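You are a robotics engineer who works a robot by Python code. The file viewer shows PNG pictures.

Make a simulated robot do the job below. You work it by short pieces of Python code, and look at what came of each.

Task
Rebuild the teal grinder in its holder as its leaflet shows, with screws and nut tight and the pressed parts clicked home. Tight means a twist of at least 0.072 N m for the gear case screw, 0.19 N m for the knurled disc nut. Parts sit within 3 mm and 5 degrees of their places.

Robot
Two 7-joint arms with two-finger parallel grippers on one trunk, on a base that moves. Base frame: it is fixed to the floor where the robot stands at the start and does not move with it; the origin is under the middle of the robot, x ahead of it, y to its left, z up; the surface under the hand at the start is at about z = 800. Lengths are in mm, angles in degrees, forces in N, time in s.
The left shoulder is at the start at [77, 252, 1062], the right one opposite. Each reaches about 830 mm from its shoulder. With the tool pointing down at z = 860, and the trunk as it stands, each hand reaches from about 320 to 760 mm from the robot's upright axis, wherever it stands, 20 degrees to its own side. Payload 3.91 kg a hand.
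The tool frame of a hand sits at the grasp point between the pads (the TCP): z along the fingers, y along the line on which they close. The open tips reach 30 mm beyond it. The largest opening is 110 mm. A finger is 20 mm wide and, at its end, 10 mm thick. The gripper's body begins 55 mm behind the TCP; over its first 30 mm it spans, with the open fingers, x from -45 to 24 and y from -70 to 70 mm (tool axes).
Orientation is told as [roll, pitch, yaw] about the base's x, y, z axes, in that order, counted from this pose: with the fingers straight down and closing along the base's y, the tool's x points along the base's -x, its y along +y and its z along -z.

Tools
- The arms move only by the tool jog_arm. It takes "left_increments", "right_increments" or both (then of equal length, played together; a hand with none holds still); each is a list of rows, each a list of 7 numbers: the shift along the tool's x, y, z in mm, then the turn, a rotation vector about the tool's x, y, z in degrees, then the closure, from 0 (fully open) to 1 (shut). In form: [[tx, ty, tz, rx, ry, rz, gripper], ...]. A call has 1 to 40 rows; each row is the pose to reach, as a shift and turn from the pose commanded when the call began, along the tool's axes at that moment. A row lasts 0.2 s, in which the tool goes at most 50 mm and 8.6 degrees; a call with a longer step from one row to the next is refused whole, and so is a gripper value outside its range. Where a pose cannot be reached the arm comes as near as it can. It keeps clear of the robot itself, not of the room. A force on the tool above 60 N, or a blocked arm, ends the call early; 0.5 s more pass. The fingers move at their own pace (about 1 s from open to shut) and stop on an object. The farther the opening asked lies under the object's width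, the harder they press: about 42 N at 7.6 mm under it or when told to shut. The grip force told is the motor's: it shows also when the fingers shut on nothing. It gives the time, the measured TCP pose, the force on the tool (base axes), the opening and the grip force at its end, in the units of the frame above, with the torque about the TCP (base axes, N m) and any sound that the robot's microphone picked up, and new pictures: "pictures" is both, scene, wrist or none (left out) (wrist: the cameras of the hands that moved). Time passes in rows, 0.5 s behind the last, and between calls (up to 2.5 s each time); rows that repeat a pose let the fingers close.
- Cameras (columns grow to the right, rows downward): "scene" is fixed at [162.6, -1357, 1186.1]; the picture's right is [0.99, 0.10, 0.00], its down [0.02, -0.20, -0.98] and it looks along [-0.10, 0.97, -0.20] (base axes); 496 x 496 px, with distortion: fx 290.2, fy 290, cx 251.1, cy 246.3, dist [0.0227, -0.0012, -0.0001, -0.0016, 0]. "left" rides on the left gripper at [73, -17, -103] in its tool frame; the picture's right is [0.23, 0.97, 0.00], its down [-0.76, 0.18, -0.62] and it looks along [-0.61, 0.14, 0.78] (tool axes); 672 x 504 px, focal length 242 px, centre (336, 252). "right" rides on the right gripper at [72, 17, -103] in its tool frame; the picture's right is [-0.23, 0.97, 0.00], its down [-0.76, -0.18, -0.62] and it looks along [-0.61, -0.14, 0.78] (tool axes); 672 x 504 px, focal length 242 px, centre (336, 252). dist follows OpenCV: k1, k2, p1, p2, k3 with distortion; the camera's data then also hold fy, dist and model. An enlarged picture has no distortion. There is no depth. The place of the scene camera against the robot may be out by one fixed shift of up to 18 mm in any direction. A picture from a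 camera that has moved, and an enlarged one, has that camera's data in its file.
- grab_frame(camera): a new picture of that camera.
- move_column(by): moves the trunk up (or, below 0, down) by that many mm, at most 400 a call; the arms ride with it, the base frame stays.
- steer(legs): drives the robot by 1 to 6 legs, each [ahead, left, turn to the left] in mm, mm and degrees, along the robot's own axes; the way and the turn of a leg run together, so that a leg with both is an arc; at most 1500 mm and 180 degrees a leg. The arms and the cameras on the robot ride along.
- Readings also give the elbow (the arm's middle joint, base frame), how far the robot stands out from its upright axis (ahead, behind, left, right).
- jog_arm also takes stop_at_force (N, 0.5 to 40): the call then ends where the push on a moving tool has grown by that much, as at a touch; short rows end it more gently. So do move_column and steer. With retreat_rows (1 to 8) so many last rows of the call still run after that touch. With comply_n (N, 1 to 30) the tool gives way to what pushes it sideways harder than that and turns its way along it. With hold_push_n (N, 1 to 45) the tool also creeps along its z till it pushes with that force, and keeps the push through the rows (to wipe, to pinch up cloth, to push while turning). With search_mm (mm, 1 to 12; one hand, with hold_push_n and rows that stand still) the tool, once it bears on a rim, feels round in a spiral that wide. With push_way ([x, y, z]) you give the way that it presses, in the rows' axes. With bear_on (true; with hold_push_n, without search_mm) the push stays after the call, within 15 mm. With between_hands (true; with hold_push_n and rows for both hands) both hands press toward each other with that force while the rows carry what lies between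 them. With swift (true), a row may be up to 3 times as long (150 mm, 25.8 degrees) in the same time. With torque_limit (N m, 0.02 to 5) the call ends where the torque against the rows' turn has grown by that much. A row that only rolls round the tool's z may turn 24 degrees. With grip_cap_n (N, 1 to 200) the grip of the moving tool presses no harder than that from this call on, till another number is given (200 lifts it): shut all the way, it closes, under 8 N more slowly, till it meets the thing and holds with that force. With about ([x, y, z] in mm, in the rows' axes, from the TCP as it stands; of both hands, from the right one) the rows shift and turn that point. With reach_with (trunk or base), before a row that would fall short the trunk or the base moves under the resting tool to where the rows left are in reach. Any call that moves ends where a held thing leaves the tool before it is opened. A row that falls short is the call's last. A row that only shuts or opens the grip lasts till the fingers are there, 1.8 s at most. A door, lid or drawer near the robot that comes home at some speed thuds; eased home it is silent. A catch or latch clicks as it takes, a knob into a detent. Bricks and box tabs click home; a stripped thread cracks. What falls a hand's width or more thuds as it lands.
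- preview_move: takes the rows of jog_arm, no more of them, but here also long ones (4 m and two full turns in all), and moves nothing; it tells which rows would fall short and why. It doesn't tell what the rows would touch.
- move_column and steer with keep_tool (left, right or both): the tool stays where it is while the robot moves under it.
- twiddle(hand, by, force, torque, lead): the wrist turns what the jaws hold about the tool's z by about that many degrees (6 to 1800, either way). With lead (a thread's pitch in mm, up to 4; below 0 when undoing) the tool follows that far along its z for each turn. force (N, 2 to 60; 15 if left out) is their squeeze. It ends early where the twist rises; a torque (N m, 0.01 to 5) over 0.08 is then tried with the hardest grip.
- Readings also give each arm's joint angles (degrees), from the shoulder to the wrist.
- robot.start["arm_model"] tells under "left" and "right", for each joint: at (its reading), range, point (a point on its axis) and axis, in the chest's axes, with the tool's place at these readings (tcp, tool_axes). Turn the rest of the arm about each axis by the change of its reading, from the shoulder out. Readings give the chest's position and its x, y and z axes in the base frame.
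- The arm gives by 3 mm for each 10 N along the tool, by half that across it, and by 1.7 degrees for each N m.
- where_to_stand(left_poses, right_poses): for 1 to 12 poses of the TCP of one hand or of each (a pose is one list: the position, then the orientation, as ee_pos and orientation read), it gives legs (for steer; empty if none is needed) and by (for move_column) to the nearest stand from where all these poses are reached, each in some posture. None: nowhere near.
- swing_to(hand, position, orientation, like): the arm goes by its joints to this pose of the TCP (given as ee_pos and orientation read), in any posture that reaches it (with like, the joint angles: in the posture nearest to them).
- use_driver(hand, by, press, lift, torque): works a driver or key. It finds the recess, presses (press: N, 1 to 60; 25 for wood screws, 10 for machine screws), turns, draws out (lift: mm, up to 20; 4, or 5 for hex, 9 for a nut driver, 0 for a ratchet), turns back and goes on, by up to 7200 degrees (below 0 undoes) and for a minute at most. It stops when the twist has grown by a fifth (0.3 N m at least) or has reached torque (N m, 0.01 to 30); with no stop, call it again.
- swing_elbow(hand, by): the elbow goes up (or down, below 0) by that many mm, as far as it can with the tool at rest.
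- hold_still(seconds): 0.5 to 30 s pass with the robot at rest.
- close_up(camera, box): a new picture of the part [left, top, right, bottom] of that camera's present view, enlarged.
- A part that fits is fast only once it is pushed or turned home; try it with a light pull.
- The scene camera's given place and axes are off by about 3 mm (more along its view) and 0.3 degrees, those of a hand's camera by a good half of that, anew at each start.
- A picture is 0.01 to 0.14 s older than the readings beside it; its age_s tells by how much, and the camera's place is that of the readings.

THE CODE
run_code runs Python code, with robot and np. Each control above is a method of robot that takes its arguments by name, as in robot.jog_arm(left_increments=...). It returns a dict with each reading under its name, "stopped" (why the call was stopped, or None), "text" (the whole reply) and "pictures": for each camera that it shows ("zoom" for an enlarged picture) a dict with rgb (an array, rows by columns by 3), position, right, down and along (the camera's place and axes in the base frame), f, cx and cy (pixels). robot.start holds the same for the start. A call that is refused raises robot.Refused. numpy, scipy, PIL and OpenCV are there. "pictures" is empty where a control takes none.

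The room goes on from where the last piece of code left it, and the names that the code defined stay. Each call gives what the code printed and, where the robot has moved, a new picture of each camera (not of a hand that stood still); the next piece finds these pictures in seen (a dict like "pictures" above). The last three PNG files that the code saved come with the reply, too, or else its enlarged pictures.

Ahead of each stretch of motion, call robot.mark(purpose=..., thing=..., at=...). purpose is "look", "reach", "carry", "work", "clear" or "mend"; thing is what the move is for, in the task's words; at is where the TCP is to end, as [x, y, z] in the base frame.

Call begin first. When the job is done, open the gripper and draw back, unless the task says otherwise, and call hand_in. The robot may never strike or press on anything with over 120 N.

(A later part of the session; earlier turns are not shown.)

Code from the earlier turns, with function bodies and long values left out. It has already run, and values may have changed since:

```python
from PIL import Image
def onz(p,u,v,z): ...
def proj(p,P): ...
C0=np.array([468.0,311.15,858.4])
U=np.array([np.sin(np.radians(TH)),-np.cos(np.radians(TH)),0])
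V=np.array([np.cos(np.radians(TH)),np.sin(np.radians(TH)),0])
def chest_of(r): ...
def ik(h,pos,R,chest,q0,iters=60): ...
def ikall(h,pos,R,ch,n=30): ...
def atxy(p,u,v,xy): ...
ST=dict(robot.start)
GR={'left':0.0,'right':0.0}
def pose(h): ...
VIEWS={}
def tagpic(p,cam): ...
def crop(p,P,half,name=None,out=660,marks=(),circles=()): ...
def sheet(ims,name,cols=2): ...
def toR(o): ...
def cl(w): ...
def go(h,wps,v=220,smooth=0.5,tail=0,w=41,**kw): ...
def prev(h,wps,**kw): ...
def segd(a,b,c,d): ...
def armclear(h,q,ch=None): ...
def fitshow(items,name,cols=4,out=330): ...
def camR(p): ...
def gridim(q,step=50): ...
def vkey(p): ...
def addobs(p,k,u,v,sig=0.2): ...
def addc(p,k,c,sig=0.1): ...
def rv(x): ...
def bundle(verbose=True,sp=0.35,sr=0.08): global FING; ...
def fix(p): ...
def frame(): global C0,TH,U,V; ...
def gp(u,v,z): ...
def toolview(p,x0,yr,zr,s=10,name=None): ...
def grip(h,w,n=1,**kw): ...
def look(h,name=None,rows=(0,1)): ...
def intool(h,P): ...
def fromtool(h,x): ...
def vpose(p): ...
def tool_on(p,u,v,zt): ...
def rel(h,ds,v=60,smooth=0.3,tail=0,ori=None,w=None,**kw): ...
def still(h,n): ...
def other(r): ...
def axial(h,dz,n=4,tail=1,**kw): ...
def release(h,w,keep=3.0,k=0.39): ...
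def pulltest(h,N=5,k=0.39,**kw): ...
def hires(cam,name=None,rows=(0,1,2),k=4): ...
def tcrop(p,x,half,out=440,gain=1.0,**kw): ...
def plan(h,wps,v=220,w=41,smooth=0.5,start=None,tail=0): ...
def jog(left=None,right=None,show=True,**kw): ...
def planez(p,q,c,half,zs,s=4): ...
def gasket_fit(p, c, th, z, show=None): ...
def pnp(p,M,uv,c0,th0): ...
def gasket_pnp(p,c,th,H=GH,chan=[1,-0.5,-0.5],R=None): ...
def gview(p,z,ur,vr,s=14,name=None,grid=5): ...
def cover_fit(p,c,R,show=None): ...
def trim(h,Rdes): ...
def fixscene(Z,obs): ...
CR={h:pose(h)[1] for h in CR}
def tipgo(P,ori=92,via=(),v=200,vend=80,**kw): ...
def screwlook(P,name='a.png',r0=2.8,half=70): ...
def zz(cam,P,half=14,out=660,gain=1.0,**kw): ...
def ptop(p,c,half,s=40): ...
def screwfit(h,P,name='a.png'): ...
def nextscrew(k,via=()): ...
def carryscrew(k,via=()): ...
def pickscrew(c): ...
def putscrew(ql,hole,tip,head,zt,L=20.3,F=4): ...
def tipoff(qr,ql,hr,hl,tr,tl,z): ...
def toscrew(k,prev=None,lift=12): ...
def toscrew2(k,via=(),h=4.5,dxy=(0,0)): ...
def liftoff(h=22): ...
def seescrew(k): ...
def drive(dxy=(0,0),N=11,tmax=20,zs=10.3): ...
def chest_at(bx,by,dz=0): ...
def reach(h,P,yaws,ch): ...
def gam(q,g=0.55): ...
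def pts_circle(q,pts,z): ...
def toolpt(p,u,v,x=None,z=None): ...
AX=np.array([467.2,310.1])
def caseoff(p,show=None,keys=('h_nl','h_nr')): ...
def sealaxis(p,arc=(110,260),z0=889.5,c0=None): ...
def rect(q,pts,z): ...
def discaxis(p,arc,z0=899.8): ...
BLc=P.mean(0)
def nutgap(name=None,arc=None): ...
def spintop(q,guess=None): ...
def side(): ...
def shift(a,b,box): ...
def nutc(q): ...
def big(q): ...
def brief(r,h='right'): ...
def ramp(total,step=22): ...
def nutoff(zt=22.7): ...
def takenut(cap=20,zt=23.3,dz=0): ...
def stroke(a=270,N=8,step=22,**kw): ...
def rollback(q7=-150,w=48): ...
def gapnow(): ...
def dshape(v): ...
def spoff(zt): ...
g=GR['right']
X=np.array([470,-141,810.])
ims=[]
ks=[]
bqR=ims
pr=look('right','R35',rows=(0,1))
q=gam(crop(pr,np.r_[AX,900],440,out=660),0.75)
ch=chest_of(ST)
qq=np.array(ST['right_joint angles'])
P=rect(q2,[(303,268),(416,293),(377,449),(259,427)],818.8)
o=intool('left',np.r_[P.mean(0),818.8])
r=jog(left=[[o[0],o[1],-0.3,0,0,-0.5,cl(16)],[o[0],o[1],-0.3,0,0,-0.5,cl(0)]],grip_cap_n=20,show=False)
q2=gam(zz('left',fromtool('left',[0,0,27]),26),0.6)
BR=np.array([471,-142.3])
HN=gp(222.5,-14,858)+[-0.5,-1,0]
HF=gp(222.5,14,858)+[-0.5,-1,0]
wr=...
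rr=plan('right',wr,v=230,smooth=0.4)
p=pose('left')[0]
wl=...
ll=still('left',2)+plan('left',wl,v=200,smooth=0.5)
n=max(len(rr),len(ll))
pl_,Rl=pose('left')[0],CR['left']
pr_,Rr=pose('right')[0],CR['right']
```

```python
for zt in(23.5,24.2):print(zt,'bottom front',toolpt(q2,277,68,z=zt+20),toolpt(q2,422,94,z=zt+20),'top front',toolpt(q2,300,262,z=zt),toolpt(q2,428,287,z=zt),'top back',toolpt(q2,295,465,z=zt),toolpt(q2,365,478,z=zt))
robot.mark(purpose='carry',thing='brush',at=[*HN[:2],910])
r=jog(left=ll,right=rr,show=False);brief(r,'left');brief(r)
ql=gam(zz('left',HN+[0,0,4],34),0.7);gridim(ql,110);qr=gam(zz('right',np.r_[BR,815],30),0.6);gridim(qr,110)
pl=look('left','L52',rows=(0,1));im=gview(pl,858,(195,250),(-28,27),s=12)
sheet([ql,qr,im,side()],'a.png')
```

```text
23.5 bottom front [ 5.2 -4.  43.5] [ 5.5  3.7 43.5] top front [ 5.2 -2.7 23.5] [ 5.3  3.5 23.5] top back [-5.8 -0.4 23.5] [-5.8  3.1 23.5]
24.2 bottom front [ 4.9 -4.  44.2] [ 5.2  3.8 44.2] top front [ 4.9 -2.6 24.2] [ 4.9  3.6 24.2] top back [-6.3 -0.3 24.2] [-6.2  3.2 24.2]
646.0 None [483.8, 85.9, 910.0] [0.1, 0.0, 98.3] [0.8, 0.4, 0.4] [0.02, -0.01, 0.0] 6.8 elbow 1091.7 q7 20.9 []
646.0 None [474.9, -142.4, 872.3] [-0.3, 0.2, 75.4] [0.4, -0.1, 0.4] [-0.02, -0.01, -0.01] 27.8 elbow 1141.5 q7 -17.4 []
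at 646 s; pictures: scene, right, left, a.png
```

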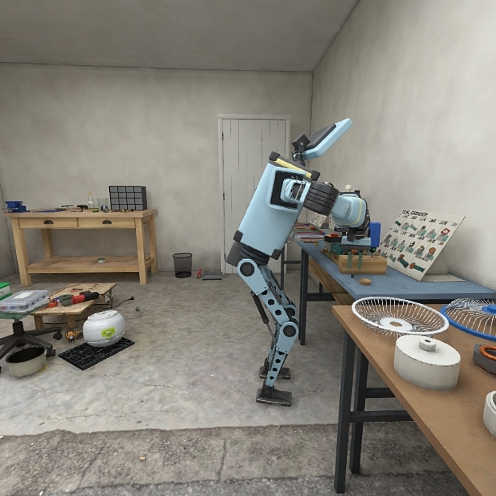

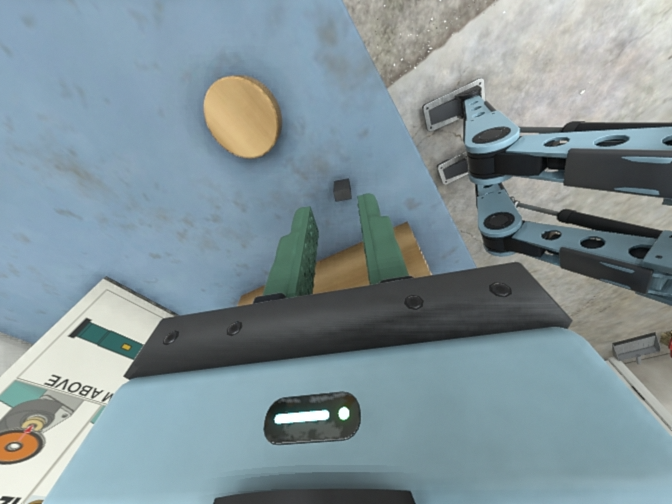

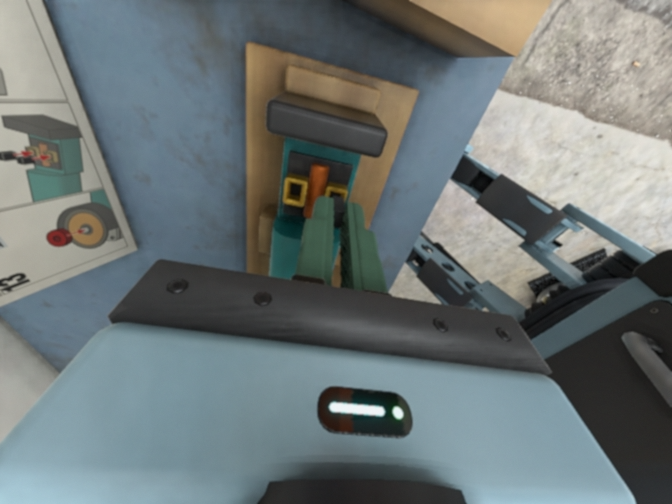

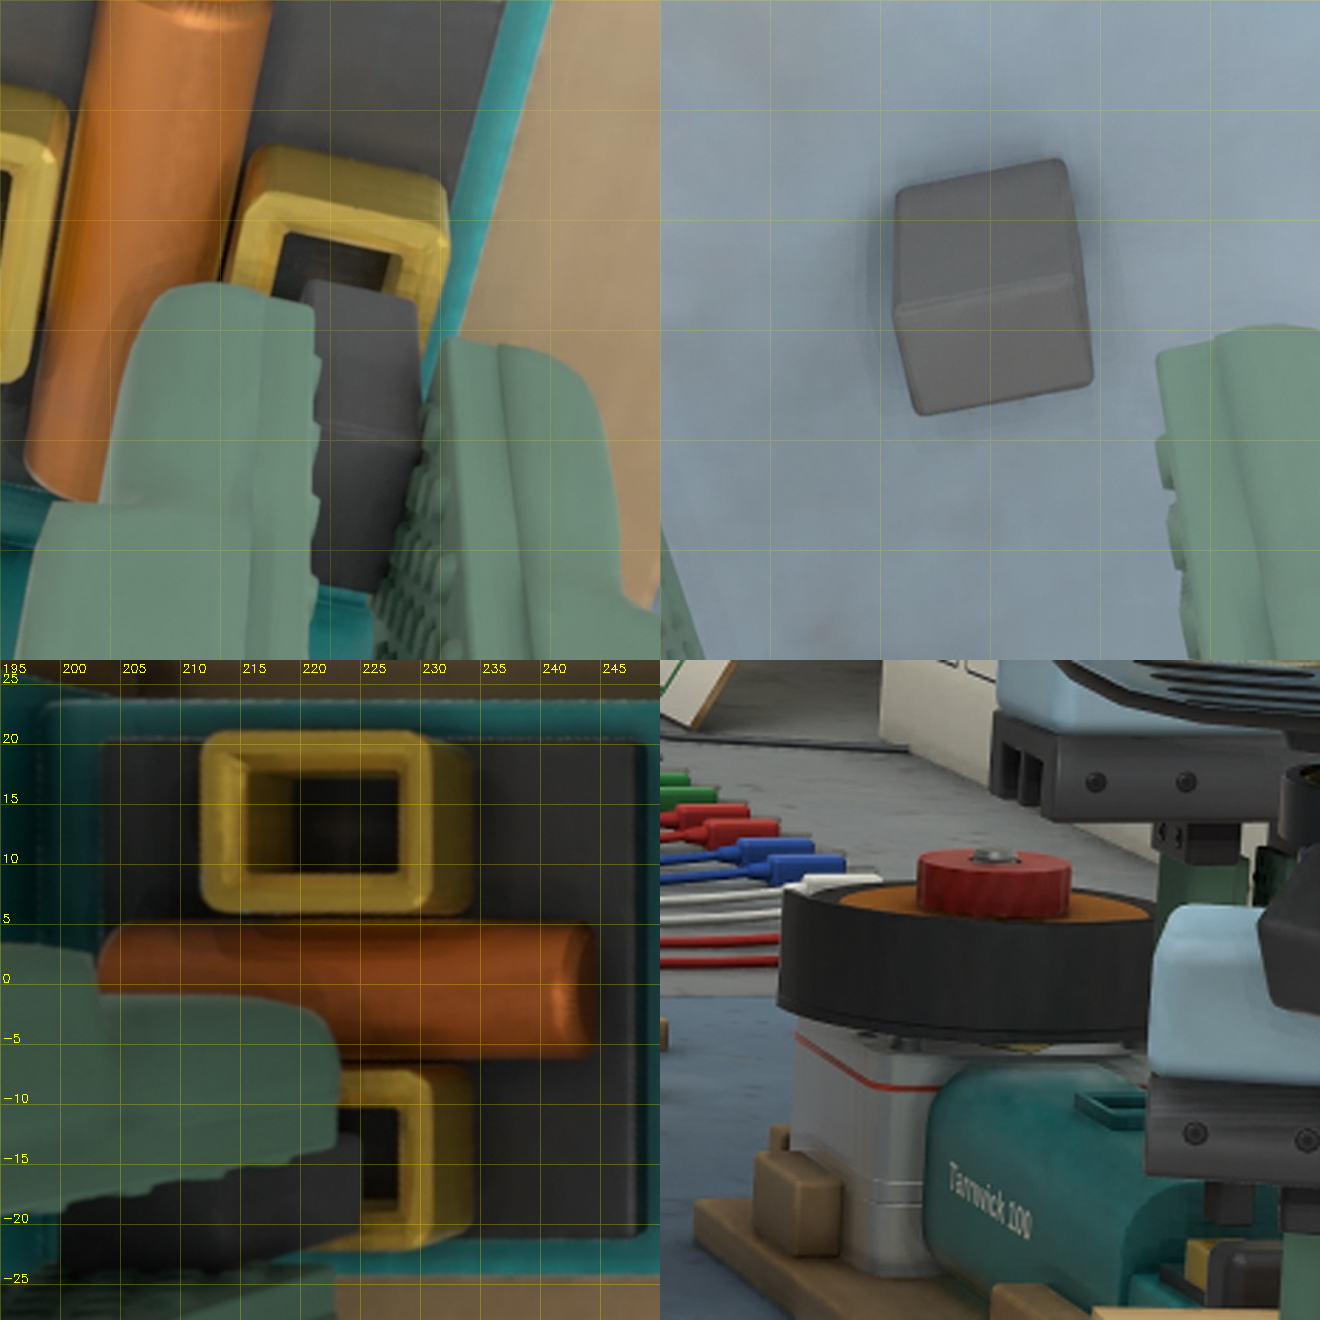

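```python
def uv(P): d=np.array(P)[:2]-C0[:2];return np.array([d@U[:2],d@V[:2]]).round(2)
b=fromtool('left',[-0.4,-0.1,43.5]);print(uv(b),b);tgt=gp(221.6,-14.55,858);d=(tgt-b)[:2];print(d)
P=rect(qr,[(233,315),(413,280),(435,383),(258,417)],818.8);BRc=P.mean(0)
p=pose('left')[0];robot.mark(purpose='carry',thing='brush',at=(p+[*d,-17]).tolist())
ll=still('left',3)+plan('left',[(p+[*d,-4],None),(p+[*d,-20],None)],v=16,smooth=0.3)
Rt=trim('right',74.8);rr=plan('right',[([*BRc,863],Rt),([*BRc,842.6],Rt)],v=25,smooth=0.3)
r=jog(left=ll,right=rr,stop_at_force=6,show=False);brief(r,'left');brief(r)
print(fromtool('left',[-0.4,-0.1,43.5]))
ql=gam(zz('left',HN+[0,0,2],34),0.7);gridim(ql,110);qr=gam(zz('right',np.r_[BRc,815],30),0.6);gridim(qr,110);sheet([ql,qr],'a.png')
```

```text
[223.23 -15.65] [483.76608338  86.29928613 866.49989172]
[0.84468969 1.77161336]
centre [ 470.6  -142.58] side01 11.60 at 164.1 side03 7.23 at 75.1
648.1 stopped in row 8 (left hand): the force on the tool changed by as much as was asked; the commanded pose now lies on the row's line, as far along as the tool got [485.7, 89.8, 903.9] [0.1, 0.1, 98.3] [-0.2, -0.9, 0.4] [0.01, 0.01, 0.0] 6.8 elbow 1089.1 q7 20.9 []
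648.1 stopped in row 8 (left hand): the force on the tool changed by as much as was asked; the commanded pose now lies on the row's line, as far along as the tool got [470.6, -144.1, 849.3] [-0.2, -0.2, 74.9] [0.5, 0.6, -1.2] [-0.01, -0.02, 0.0] 27.8 elbow 1132.7 q7 -16.9 []
[485.67704328  90.12415878 860.39925984]
at 648 s; pictures: scene, right, left, a.png
```

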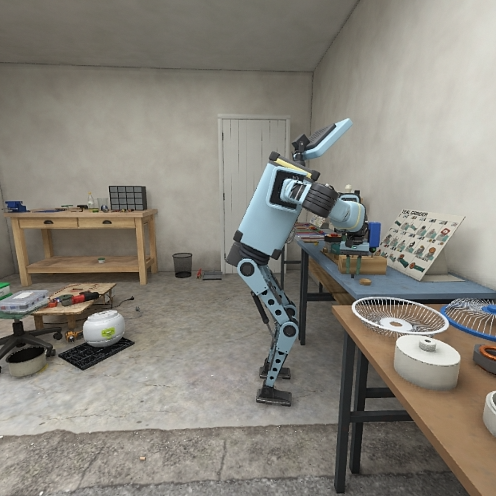

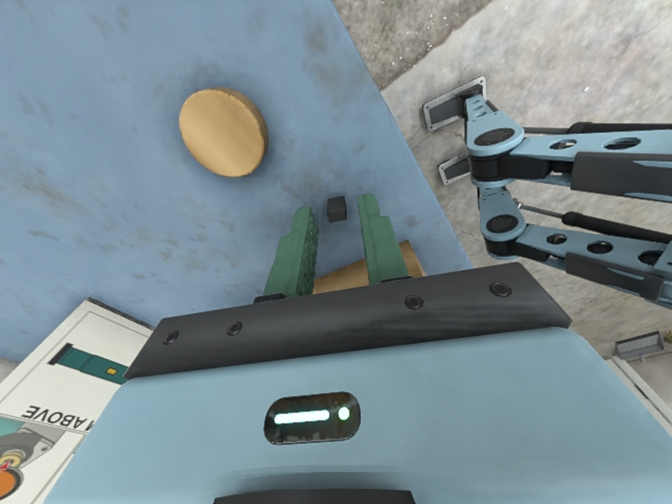

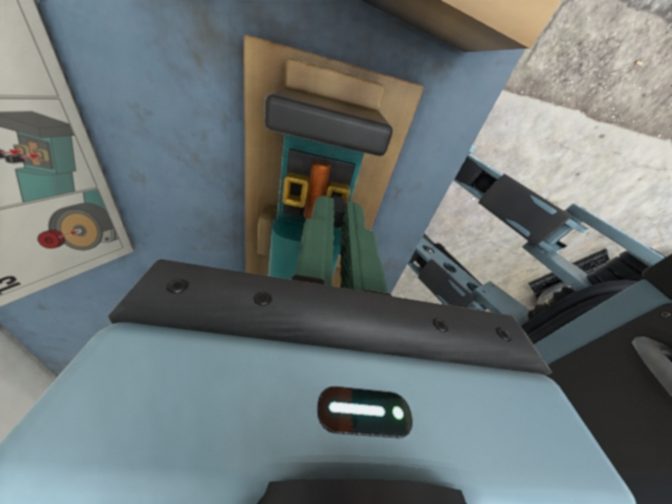

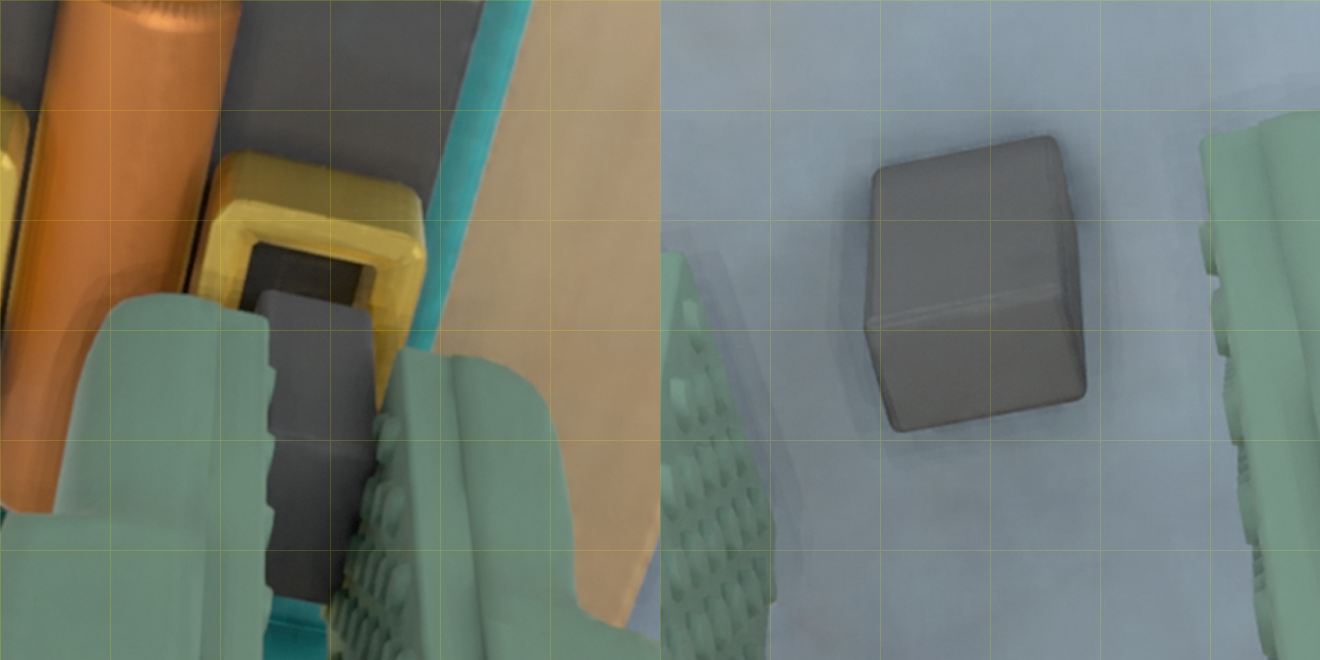

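```python
for zt in(43.5,44.8):print(zt,'throat',toolpt(ql,254,243,z=zt),toolpt(ql,375,265,z=zt),'outer top',toolpt(ql,222,196,z=zt),toolpt(ql,424,234,z=zt))
print('brush',toolpt(ql,259,289,z=43.5),toolpt(ql,372,310,z=43.5))
pl=look('left','L53',rows=(0,1));im=toolview_=None
t,R=vpose(pl);zr=(t+R@np.array([0,0,43.5]))[2];print(zr,uv(fromtool('left',[-0.4,-0.1,43.5])))
im=gview(pl,zr,(195,250),(-28,27),s=16);Image.fromarray(im).save('a.png')
```

```text
43.5 throat [ 8.5 -5.2 43.5] [ 8.8  3.1 43.5] outer top [11.3 -8.  43.5] [11.7  5.8 43.5]
44.8 throat [ 8.  -5.1 44.8] [ 8.3  3.3 44.8] outer top [10.7 -7.9 44.8] [11.2  6.  44.8]
brush [ 5.4 -4.1 43.5] [ 5.6  3.7 43.5]
860.400132508443 [219.73 -13.19]
at 648 s; pictures: a.png
```

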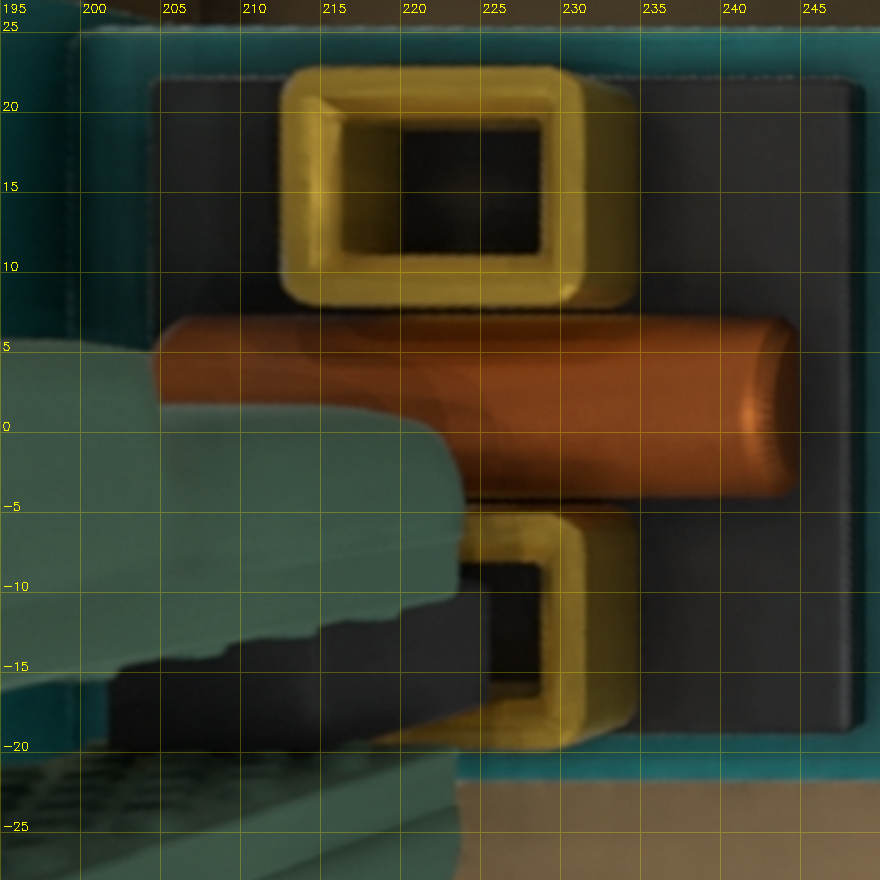

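```python
P=rect(qr,[(203,327),(402,287),(428,398),(235,435)],818.8);o=intool('right',np.r_[P.mean(0),818.8]);print(o)
robot.mark(purpose='carry',thing='brush',at=(pose('left')[0]+[0.9,-2,-9]).tolist())
g=GR['left'];L=[[0.3,-0.1,-1.2],[1.6,-0.5,-1.2],[2.2,-0.7,-0.5],[2.2,-0.7,1.5],[2.2,-0.7,4.5],[2.2,-0.7,7.5],[2.2,-0.7,10],[2.2,-0.7,12.5],[2.2,-0.7,14]]
dz=o[2]-23.6;Rr=[[o[0]*f,o[1]*f,dz*f,0,0,0,GR['right']] for f in(.3,.75,1)]
r=jog(left=[x+[0,0,0,g] for x in L],right=Rr,stop_at_force=6,show=False);brief(r,'left');brief(r)
print(fromtool('left',[-0.4,-0.1,43.5]))
ql=gam(zz('left',HN+[0,0,2],34),0.7);gridim(ql,110);qr=gam(zz('right',np.r_[BRc,815],30),0.6);gridim(qr,110);sheet([ql,qr],'a.png')
```

```text
centre [ 471.29 -142.98] side01 11.61 at 164.4 side03 7.46 at 74.9
[-1.15491099 -0.26688691 30.50533469]
649.9 stopped in row 6 (left hand): the force on the tool changed by as much as was asked; the commanded pose now lies on the row's line, as far along as the tool got [485.6, 87.3, 902.1] [0.1, 0.1, 98.3] [-0.2, -0.3, 0.1] [0.03, -0.01, -0.01] 6.8 elbow 1084.1 q7 20.6 []
649.9 stopped in row 6 (left hand): the force on the tool changed by as much as was asked; the commanded pose now lies on the row's line, as far along as the tool got [470.1, -142.7, 842.6] [0.3, -0.1, 74.9] [0.1, -0.5, 0.2] [-0.02, 0.02, 0.02] 27.8 elbow 1131.8 q7 -16.6 []
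[485.57704328  87.62415878 858.59925984]
at 650 s; pictures: scene, right, a.png
```

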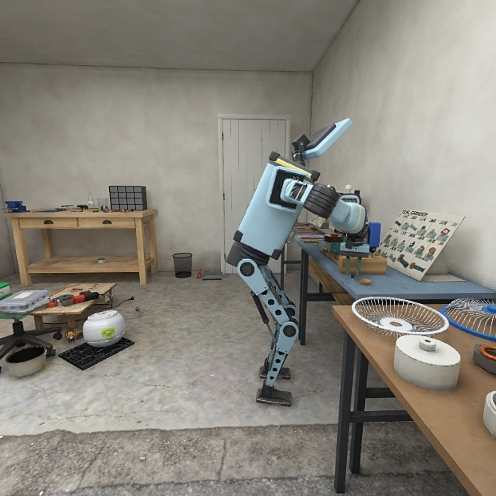

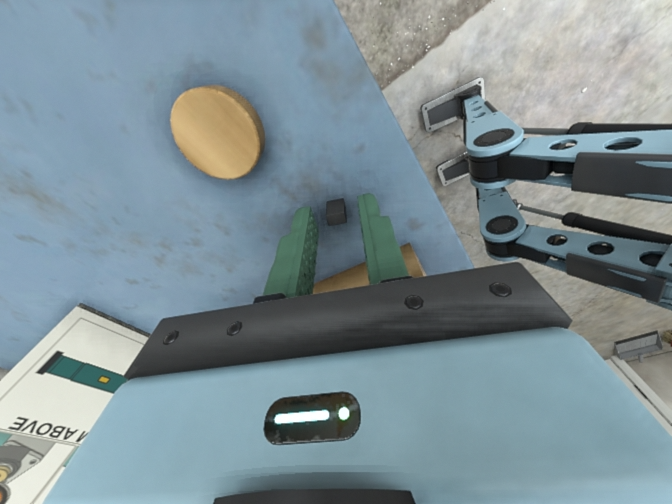

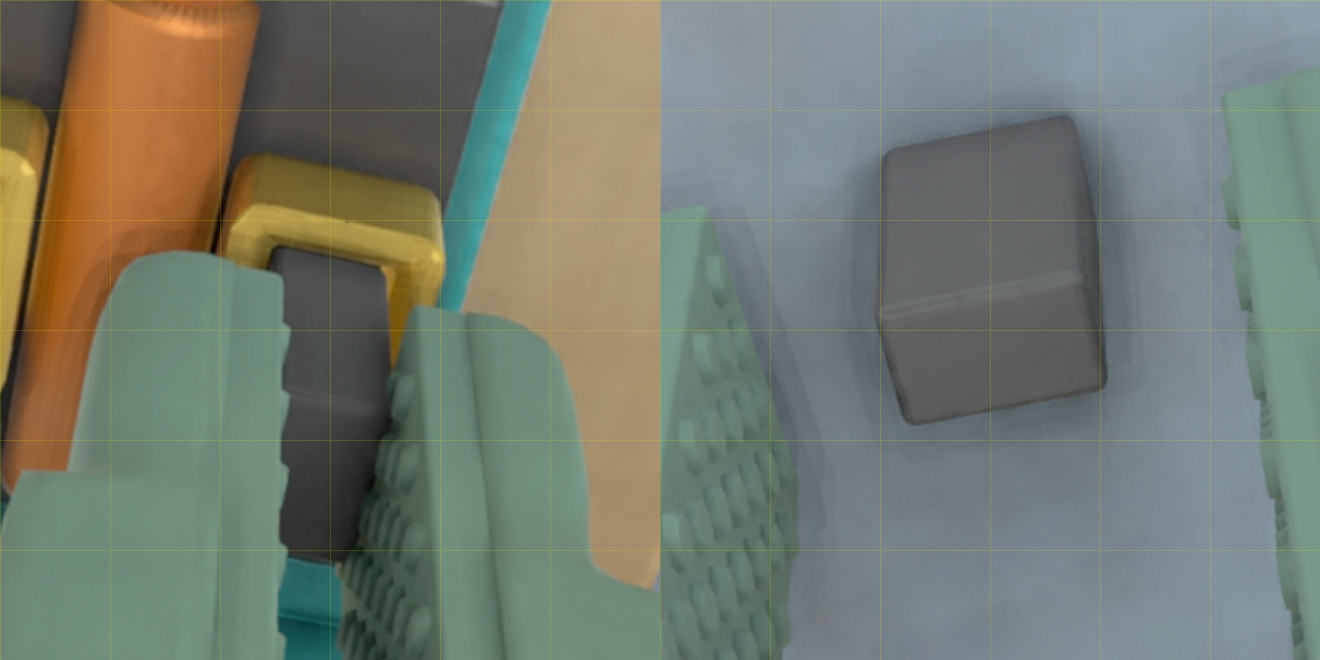

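```python
q=gam(zz('left',fromtool('left',[4,0,43.5]),16,out=900),0.6);gridim(q,100);Image.fromarray(q['im']).save('a.png')
pl=look('left','L54',rows=(0,1));t,R=vpose(pl);zr=(t+R@np.array([0,0,43.5]))[2];print(zr,uv(fromtool('left',[-0.4,-0.1,43.5])))
im=gview(pl,zr+1.5,(205,240),(-25,25),s=18);Image.fromarray(gam(dict(im=im),0.6)['im']).save('b.png')
```

```text
858.600132508443 [222.18 -13.66]
at 650 s; pictures: a.png, b.png
```

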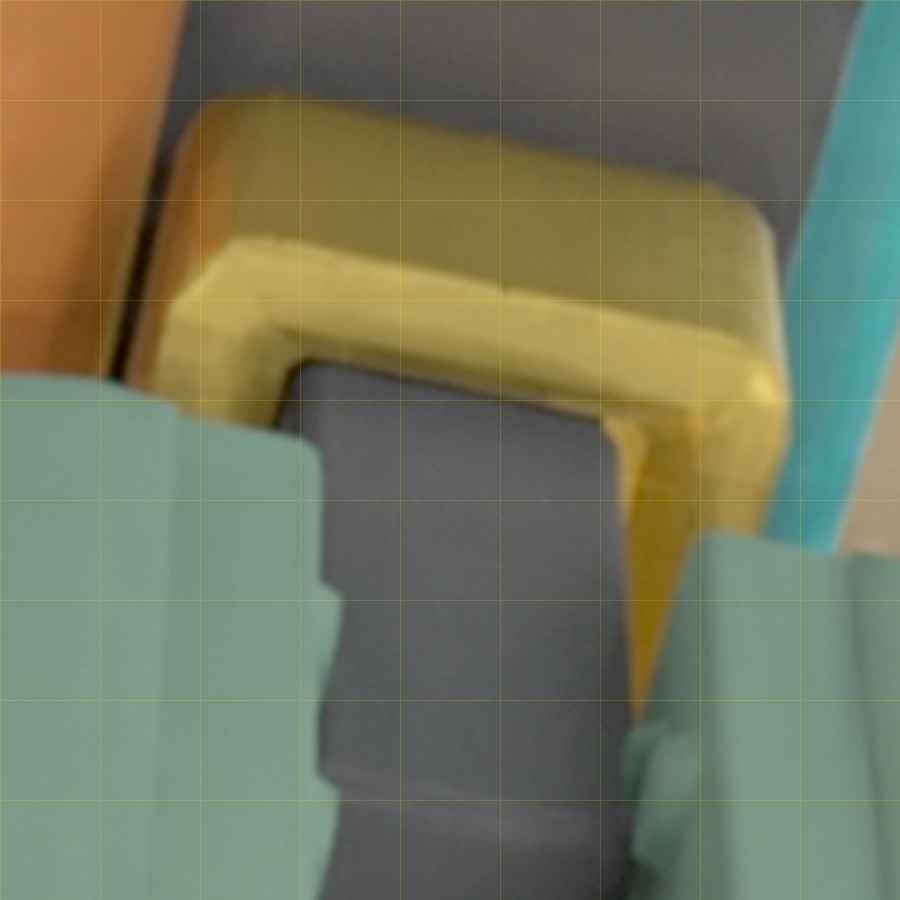

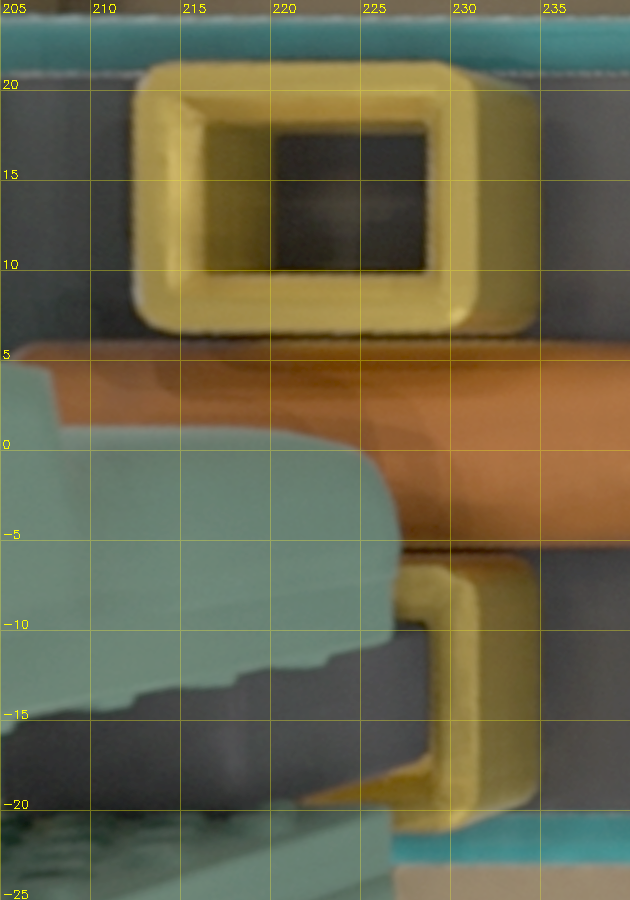

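```python
robot.mark(purpose='work',thing='brush',at=(pose('left')[0]+[0,0,-8]).tolist())
r=jog(left=still('left',3),hold_push_n=10,search_mm=1.5,show=False);brief(r,'left');other(r)
print(fromtool('left',[-0.4,-0.1,43.5]))
q=gam(zz('left',fromtool('left',[2,0,33]),26,out=800),0.6);gridim(q,100);Image.fromarray(q['im']).save('a.png')
```

```text
667.1 None [485.8, 86.9, 894.3] [0.4, -0.1, 97.7] [-4.4, 2.9, 7.4] [0.14, 0.13, 0.03] 6.8 elbow 1081.5 q7 19.6 []
['the left tool went since the first touch: [0.5, 0.2, 0.0]']
[485.53438257  87.34433798 850.80112632]
at 667 s; pictures: scene, left, a.png
```

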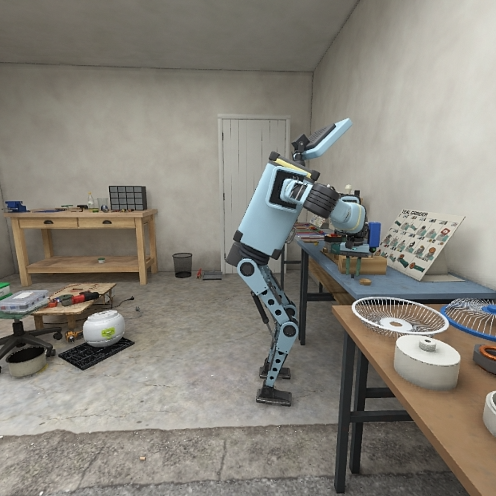

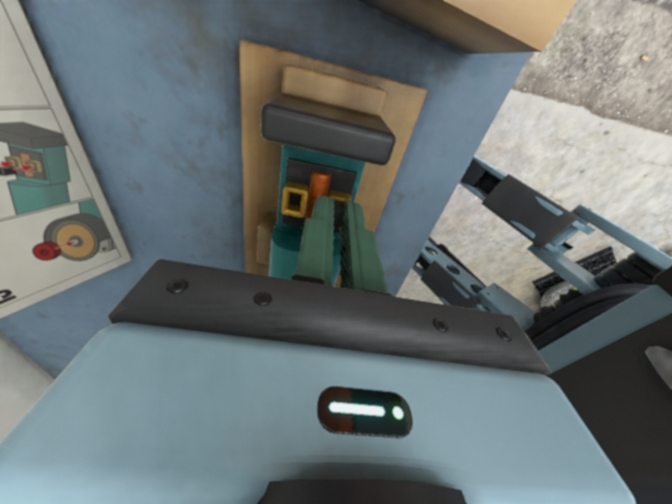

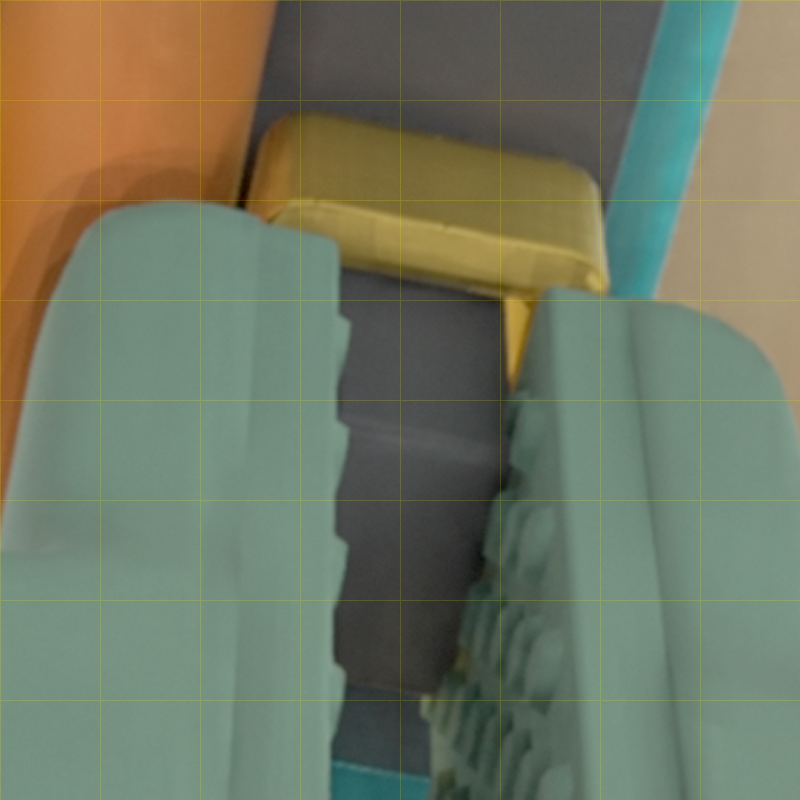

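```python
robot.mark(purpose='work',thing='brush',at=pose('left')[0].tolist())
P=rect(qr,[(218,317),(421,275),(449,386),(250,427)],818.8);o=intool('right',np.r_[P.mean(0),818.8]);print(o)
g=GR['left'];lat=(pose('left')[1].T@np.array([-0.65,0.43,0])).round(2)
L=[[lat[0],lat[1],z,0,0,0,gg] for z,gg in((2,g),(3.6,g),(3.6,g),(0,g),(-2.6,g),(-2.6,cl(20)))]
Rr=[[o[0],o[1],0,0,0,0,cl(w)] for w in(24,20,16,10,4,3)]
r=jog(left=L,right=Rr,grip_cap_n=20,show=False);brief(r,'left');brief(r)
ql=gam(zz('left',fromtool('left',[2,0,33]),34),0.6);qr=gam(zz('right',fromtool('right',[0,0,30]),28),0.6);gridim(qr,110)
ims=[ql,qr]
for k in('L32','L41'):
    v=VIEWS[k];X=np.array([402,575,805.]);dep=(X-v['position'])@v['along'];q=crop(v,X,30*968/dep,out=660);gridim(q,110);ims.append(q)
sq=ims[2:];sheet(ims,'a.png')
```

```text
centre [ 470.03 -143.21] side01 11.44 at 164.9 side03 7.28 at 75.0
[ 0.80916071 -0.73999474 24.09618819]
668.6 None [487.3, 84.7, 894.4] [0.2, -0.3, 98.4] [0.5, 1.1, -0.2] [-0.02, 0.0, 0.01] 19.9 elbow 1082.5 q7 20.2 []
668.6 None [470.8, -143.3, 844.2] [0.1, -0.2, 74.8] [0.0, 0.2, 0.1] [0.0, 0.01, 0.01] 11.1 elbow 1131.8 q7 -16.7 []
at 669 s; pictures: scene, right, left, a.png
```

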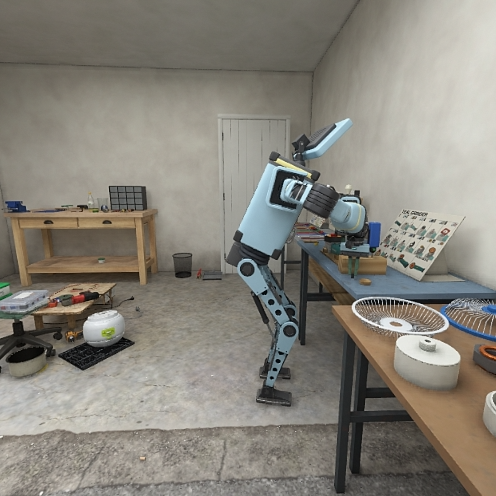

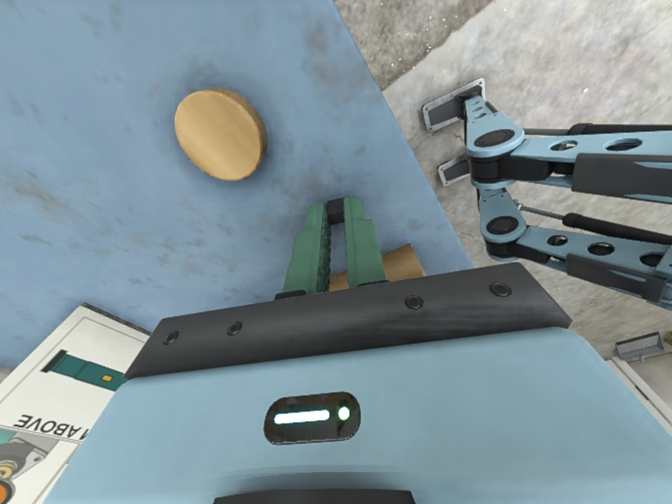

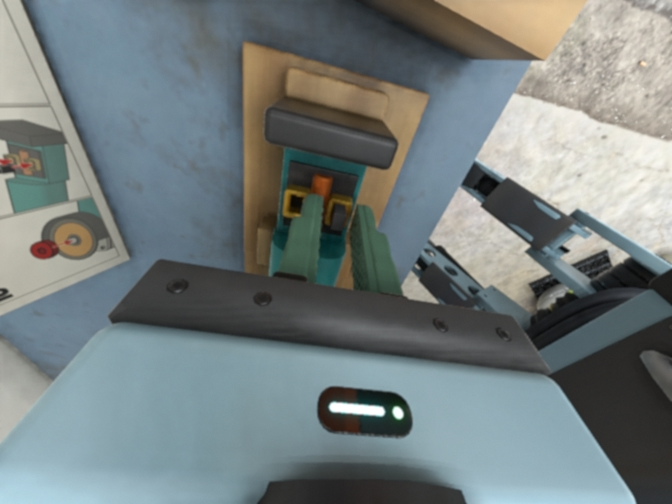

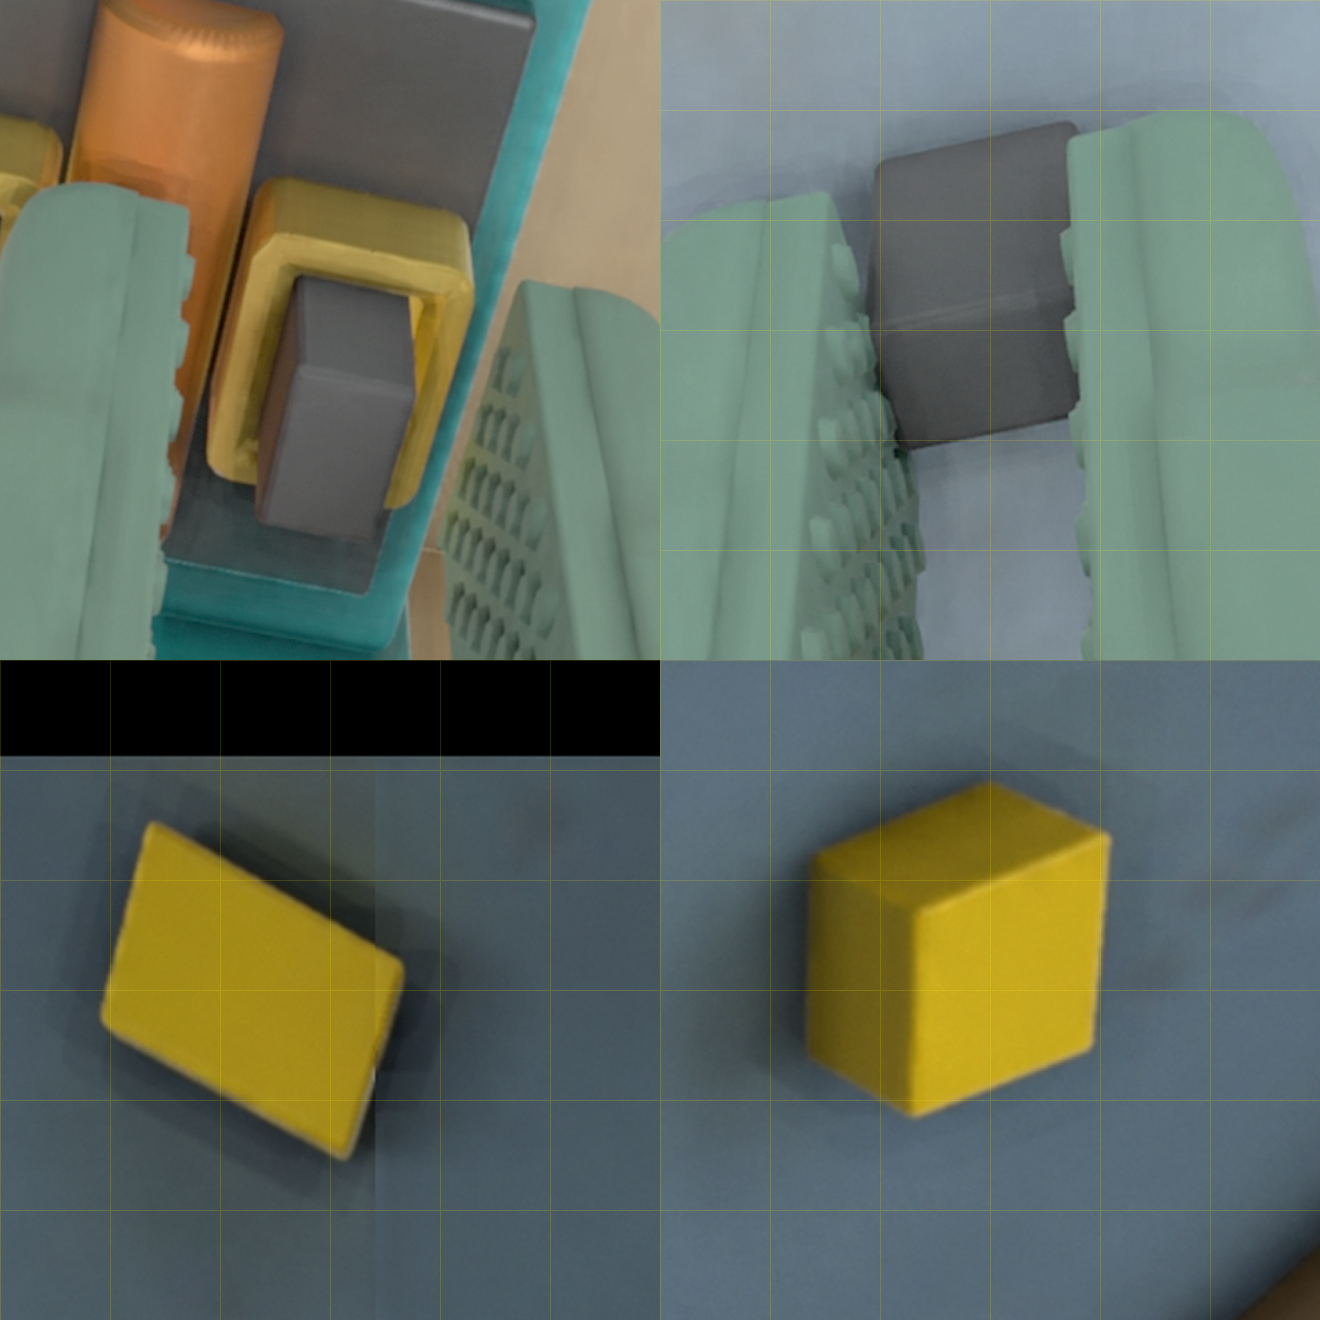

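```python
b=onz(sq[1],148,197,798.8);print(atxy(sq[1],257,250,b[:2]));b=onz(sq[1],330,119,798.8);print(atxy(sq[1],452,174,b[:2]))
for z in(810.8,):
    rect(sq[0],[(150,160),(404,305),(345,502),(100,364)],z);rect(sq[1],[(257,250),(452,174),(433,388),(255,458)],z)
print('brush R bottom front',toolpt(qr,216,163,z=44.6),toolpt(qr,415,118,z=44.6),'top front',toolpt(qr,212,333,z=24.6),toolpt(qr,405,293,z=24.6),'top back',toolpt(qr,247,451,z=24.6))
im1=gview(VIEWS['R23'],872,(92,140),(-20,20),s=14);im2=gview(VIEWS['L41'],872,(92,140),(-20,20),s=14)
Image.fromarray(np.hstack([im1,im2])).save('a.png')
ch=chest_of(ST);print(reach('left',(402,575,836),(-20,0,10,45,90,100),ch),reach('left',(402,575,870),(0,90),ch),reach('left',(410,560,930),(0,90),ch))
```

```text
[398.9 554.7 810.6]
[388.1 562.8 811.1]
centre [401.02 568.05] side01 23.82 at 52.3 side03 14.12 at -37.0
centre [400.62 568.34] side01 13.72 at 141.9 side03 23.76 at 53.2
brush R bottom front [ 3.9 -5.7 44.6] [ 4.   5.9 44.6] top front [ 4.3 -5.3 24.6] [ 4.3  4.9 24.6] top back [-3.1 -5.3 24.6]
-20:ok3 0:ok3 10:ok3 45:ok3 90:ok3 100:ok3 0:ok0 90:ok0 0:X26 90:X27
at 669 s; pictures: a.png
```

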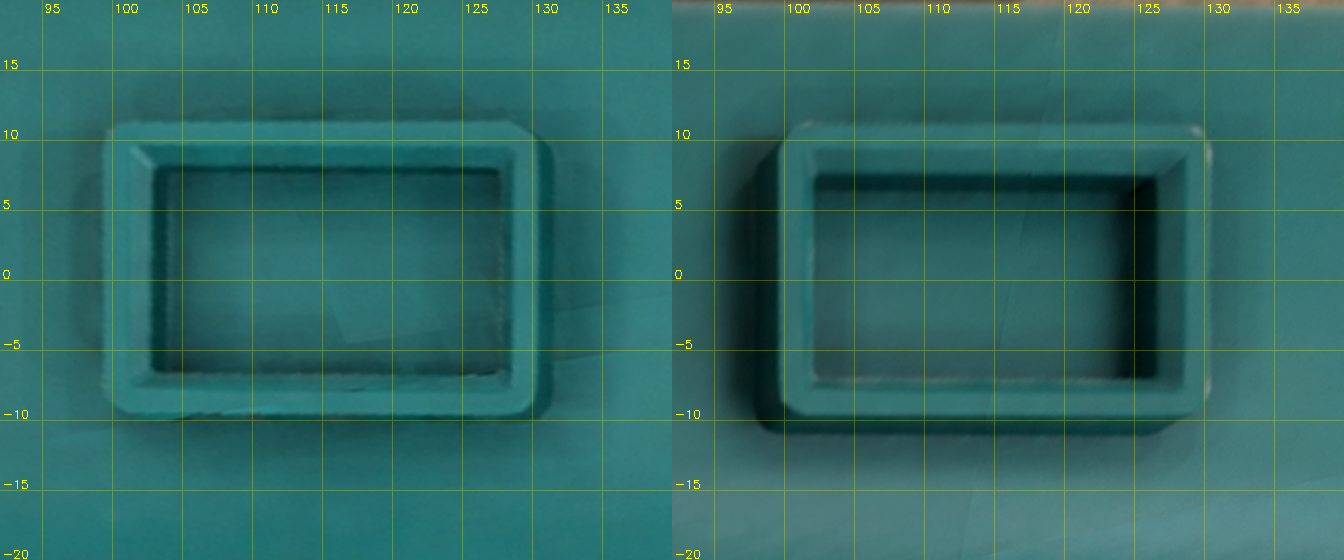

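```python
import inspect
print(pose('left'),pose('right'))
print(HN,HF,AX)
print(list(VIEWS.keys()))
```

```text
(array([487.3,  84.7, 894.4]), array([[ 0.14608103, -0.98926364, -0.00421809],
       [-0.98925877, -0.14610022,  0.00466984],
       [-0.00523596,  0.0034906 , -0.9999802 ]])) (array([ 470.8, -143.3,  844.2]), array([[-2.62187581e-01, -9.65016622e-01, -7.69061028e-04],
       [-9.65010615e-01,  2.62182900e-01,  3.82613727e-03],
       [-3.49065142e-03,  1.74531773e-03, -9.99992385e-01]]))
[484.7871189  86.261544  858.       ] [512.48283508  90.37825452 858.        ] [467.2 310.1]
['L1', 'R1', 'L2', 'R2', 'L3', 'L4', 'L5', 'L6', 'L7', 'L8', 'L9', 'L10', 'R3', 'R4', 'L11', 'R5', 'L12', 'R6', 'R7', 'R8', 'L13', 'R9', 'R10', 'L14', 'L15', 'R11', 'L16', 'L17', 'L18', 'L19', 'L20', 'L21', 'L22', 'L23', 'L24', 'L25', 'L26', 'L27', 'L28', 'R12', 'R13', 'R14', 'R15', 'L29', 'L31', 'R16', 'L32', 'R17', 'R18', 'L33', 'L34', 'L35', 'R19', 'L36', 'R20', 'L37', 'R21', 'R22', 'L38', 'R23', 'L39', 'L40', 'L41', 'L42', 'R24', 'L43', 'R25', 'L44', 'L45', 'L46', 'L47', 'R26', 'L48', 'R27', 'L49', 'L50', 'R28', 'L51', 'R29', 'R30', 'R31', 'R32', 'R33', 'R34', 'R35', 'L52', 'L53', 'L54']
at 669 s; pictures: none, as the robot has not moved
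```

```python
for c in ['scene','left','right']:
    p=robot.grab_frame(camera=c)['pictures'][c]
    Image.fromarray(p['rgb']).save(f'/tmp/now_{c}.png')
```

```text
at 669 s; pictures: now_scene.png, now_left.png, now_right.png
```

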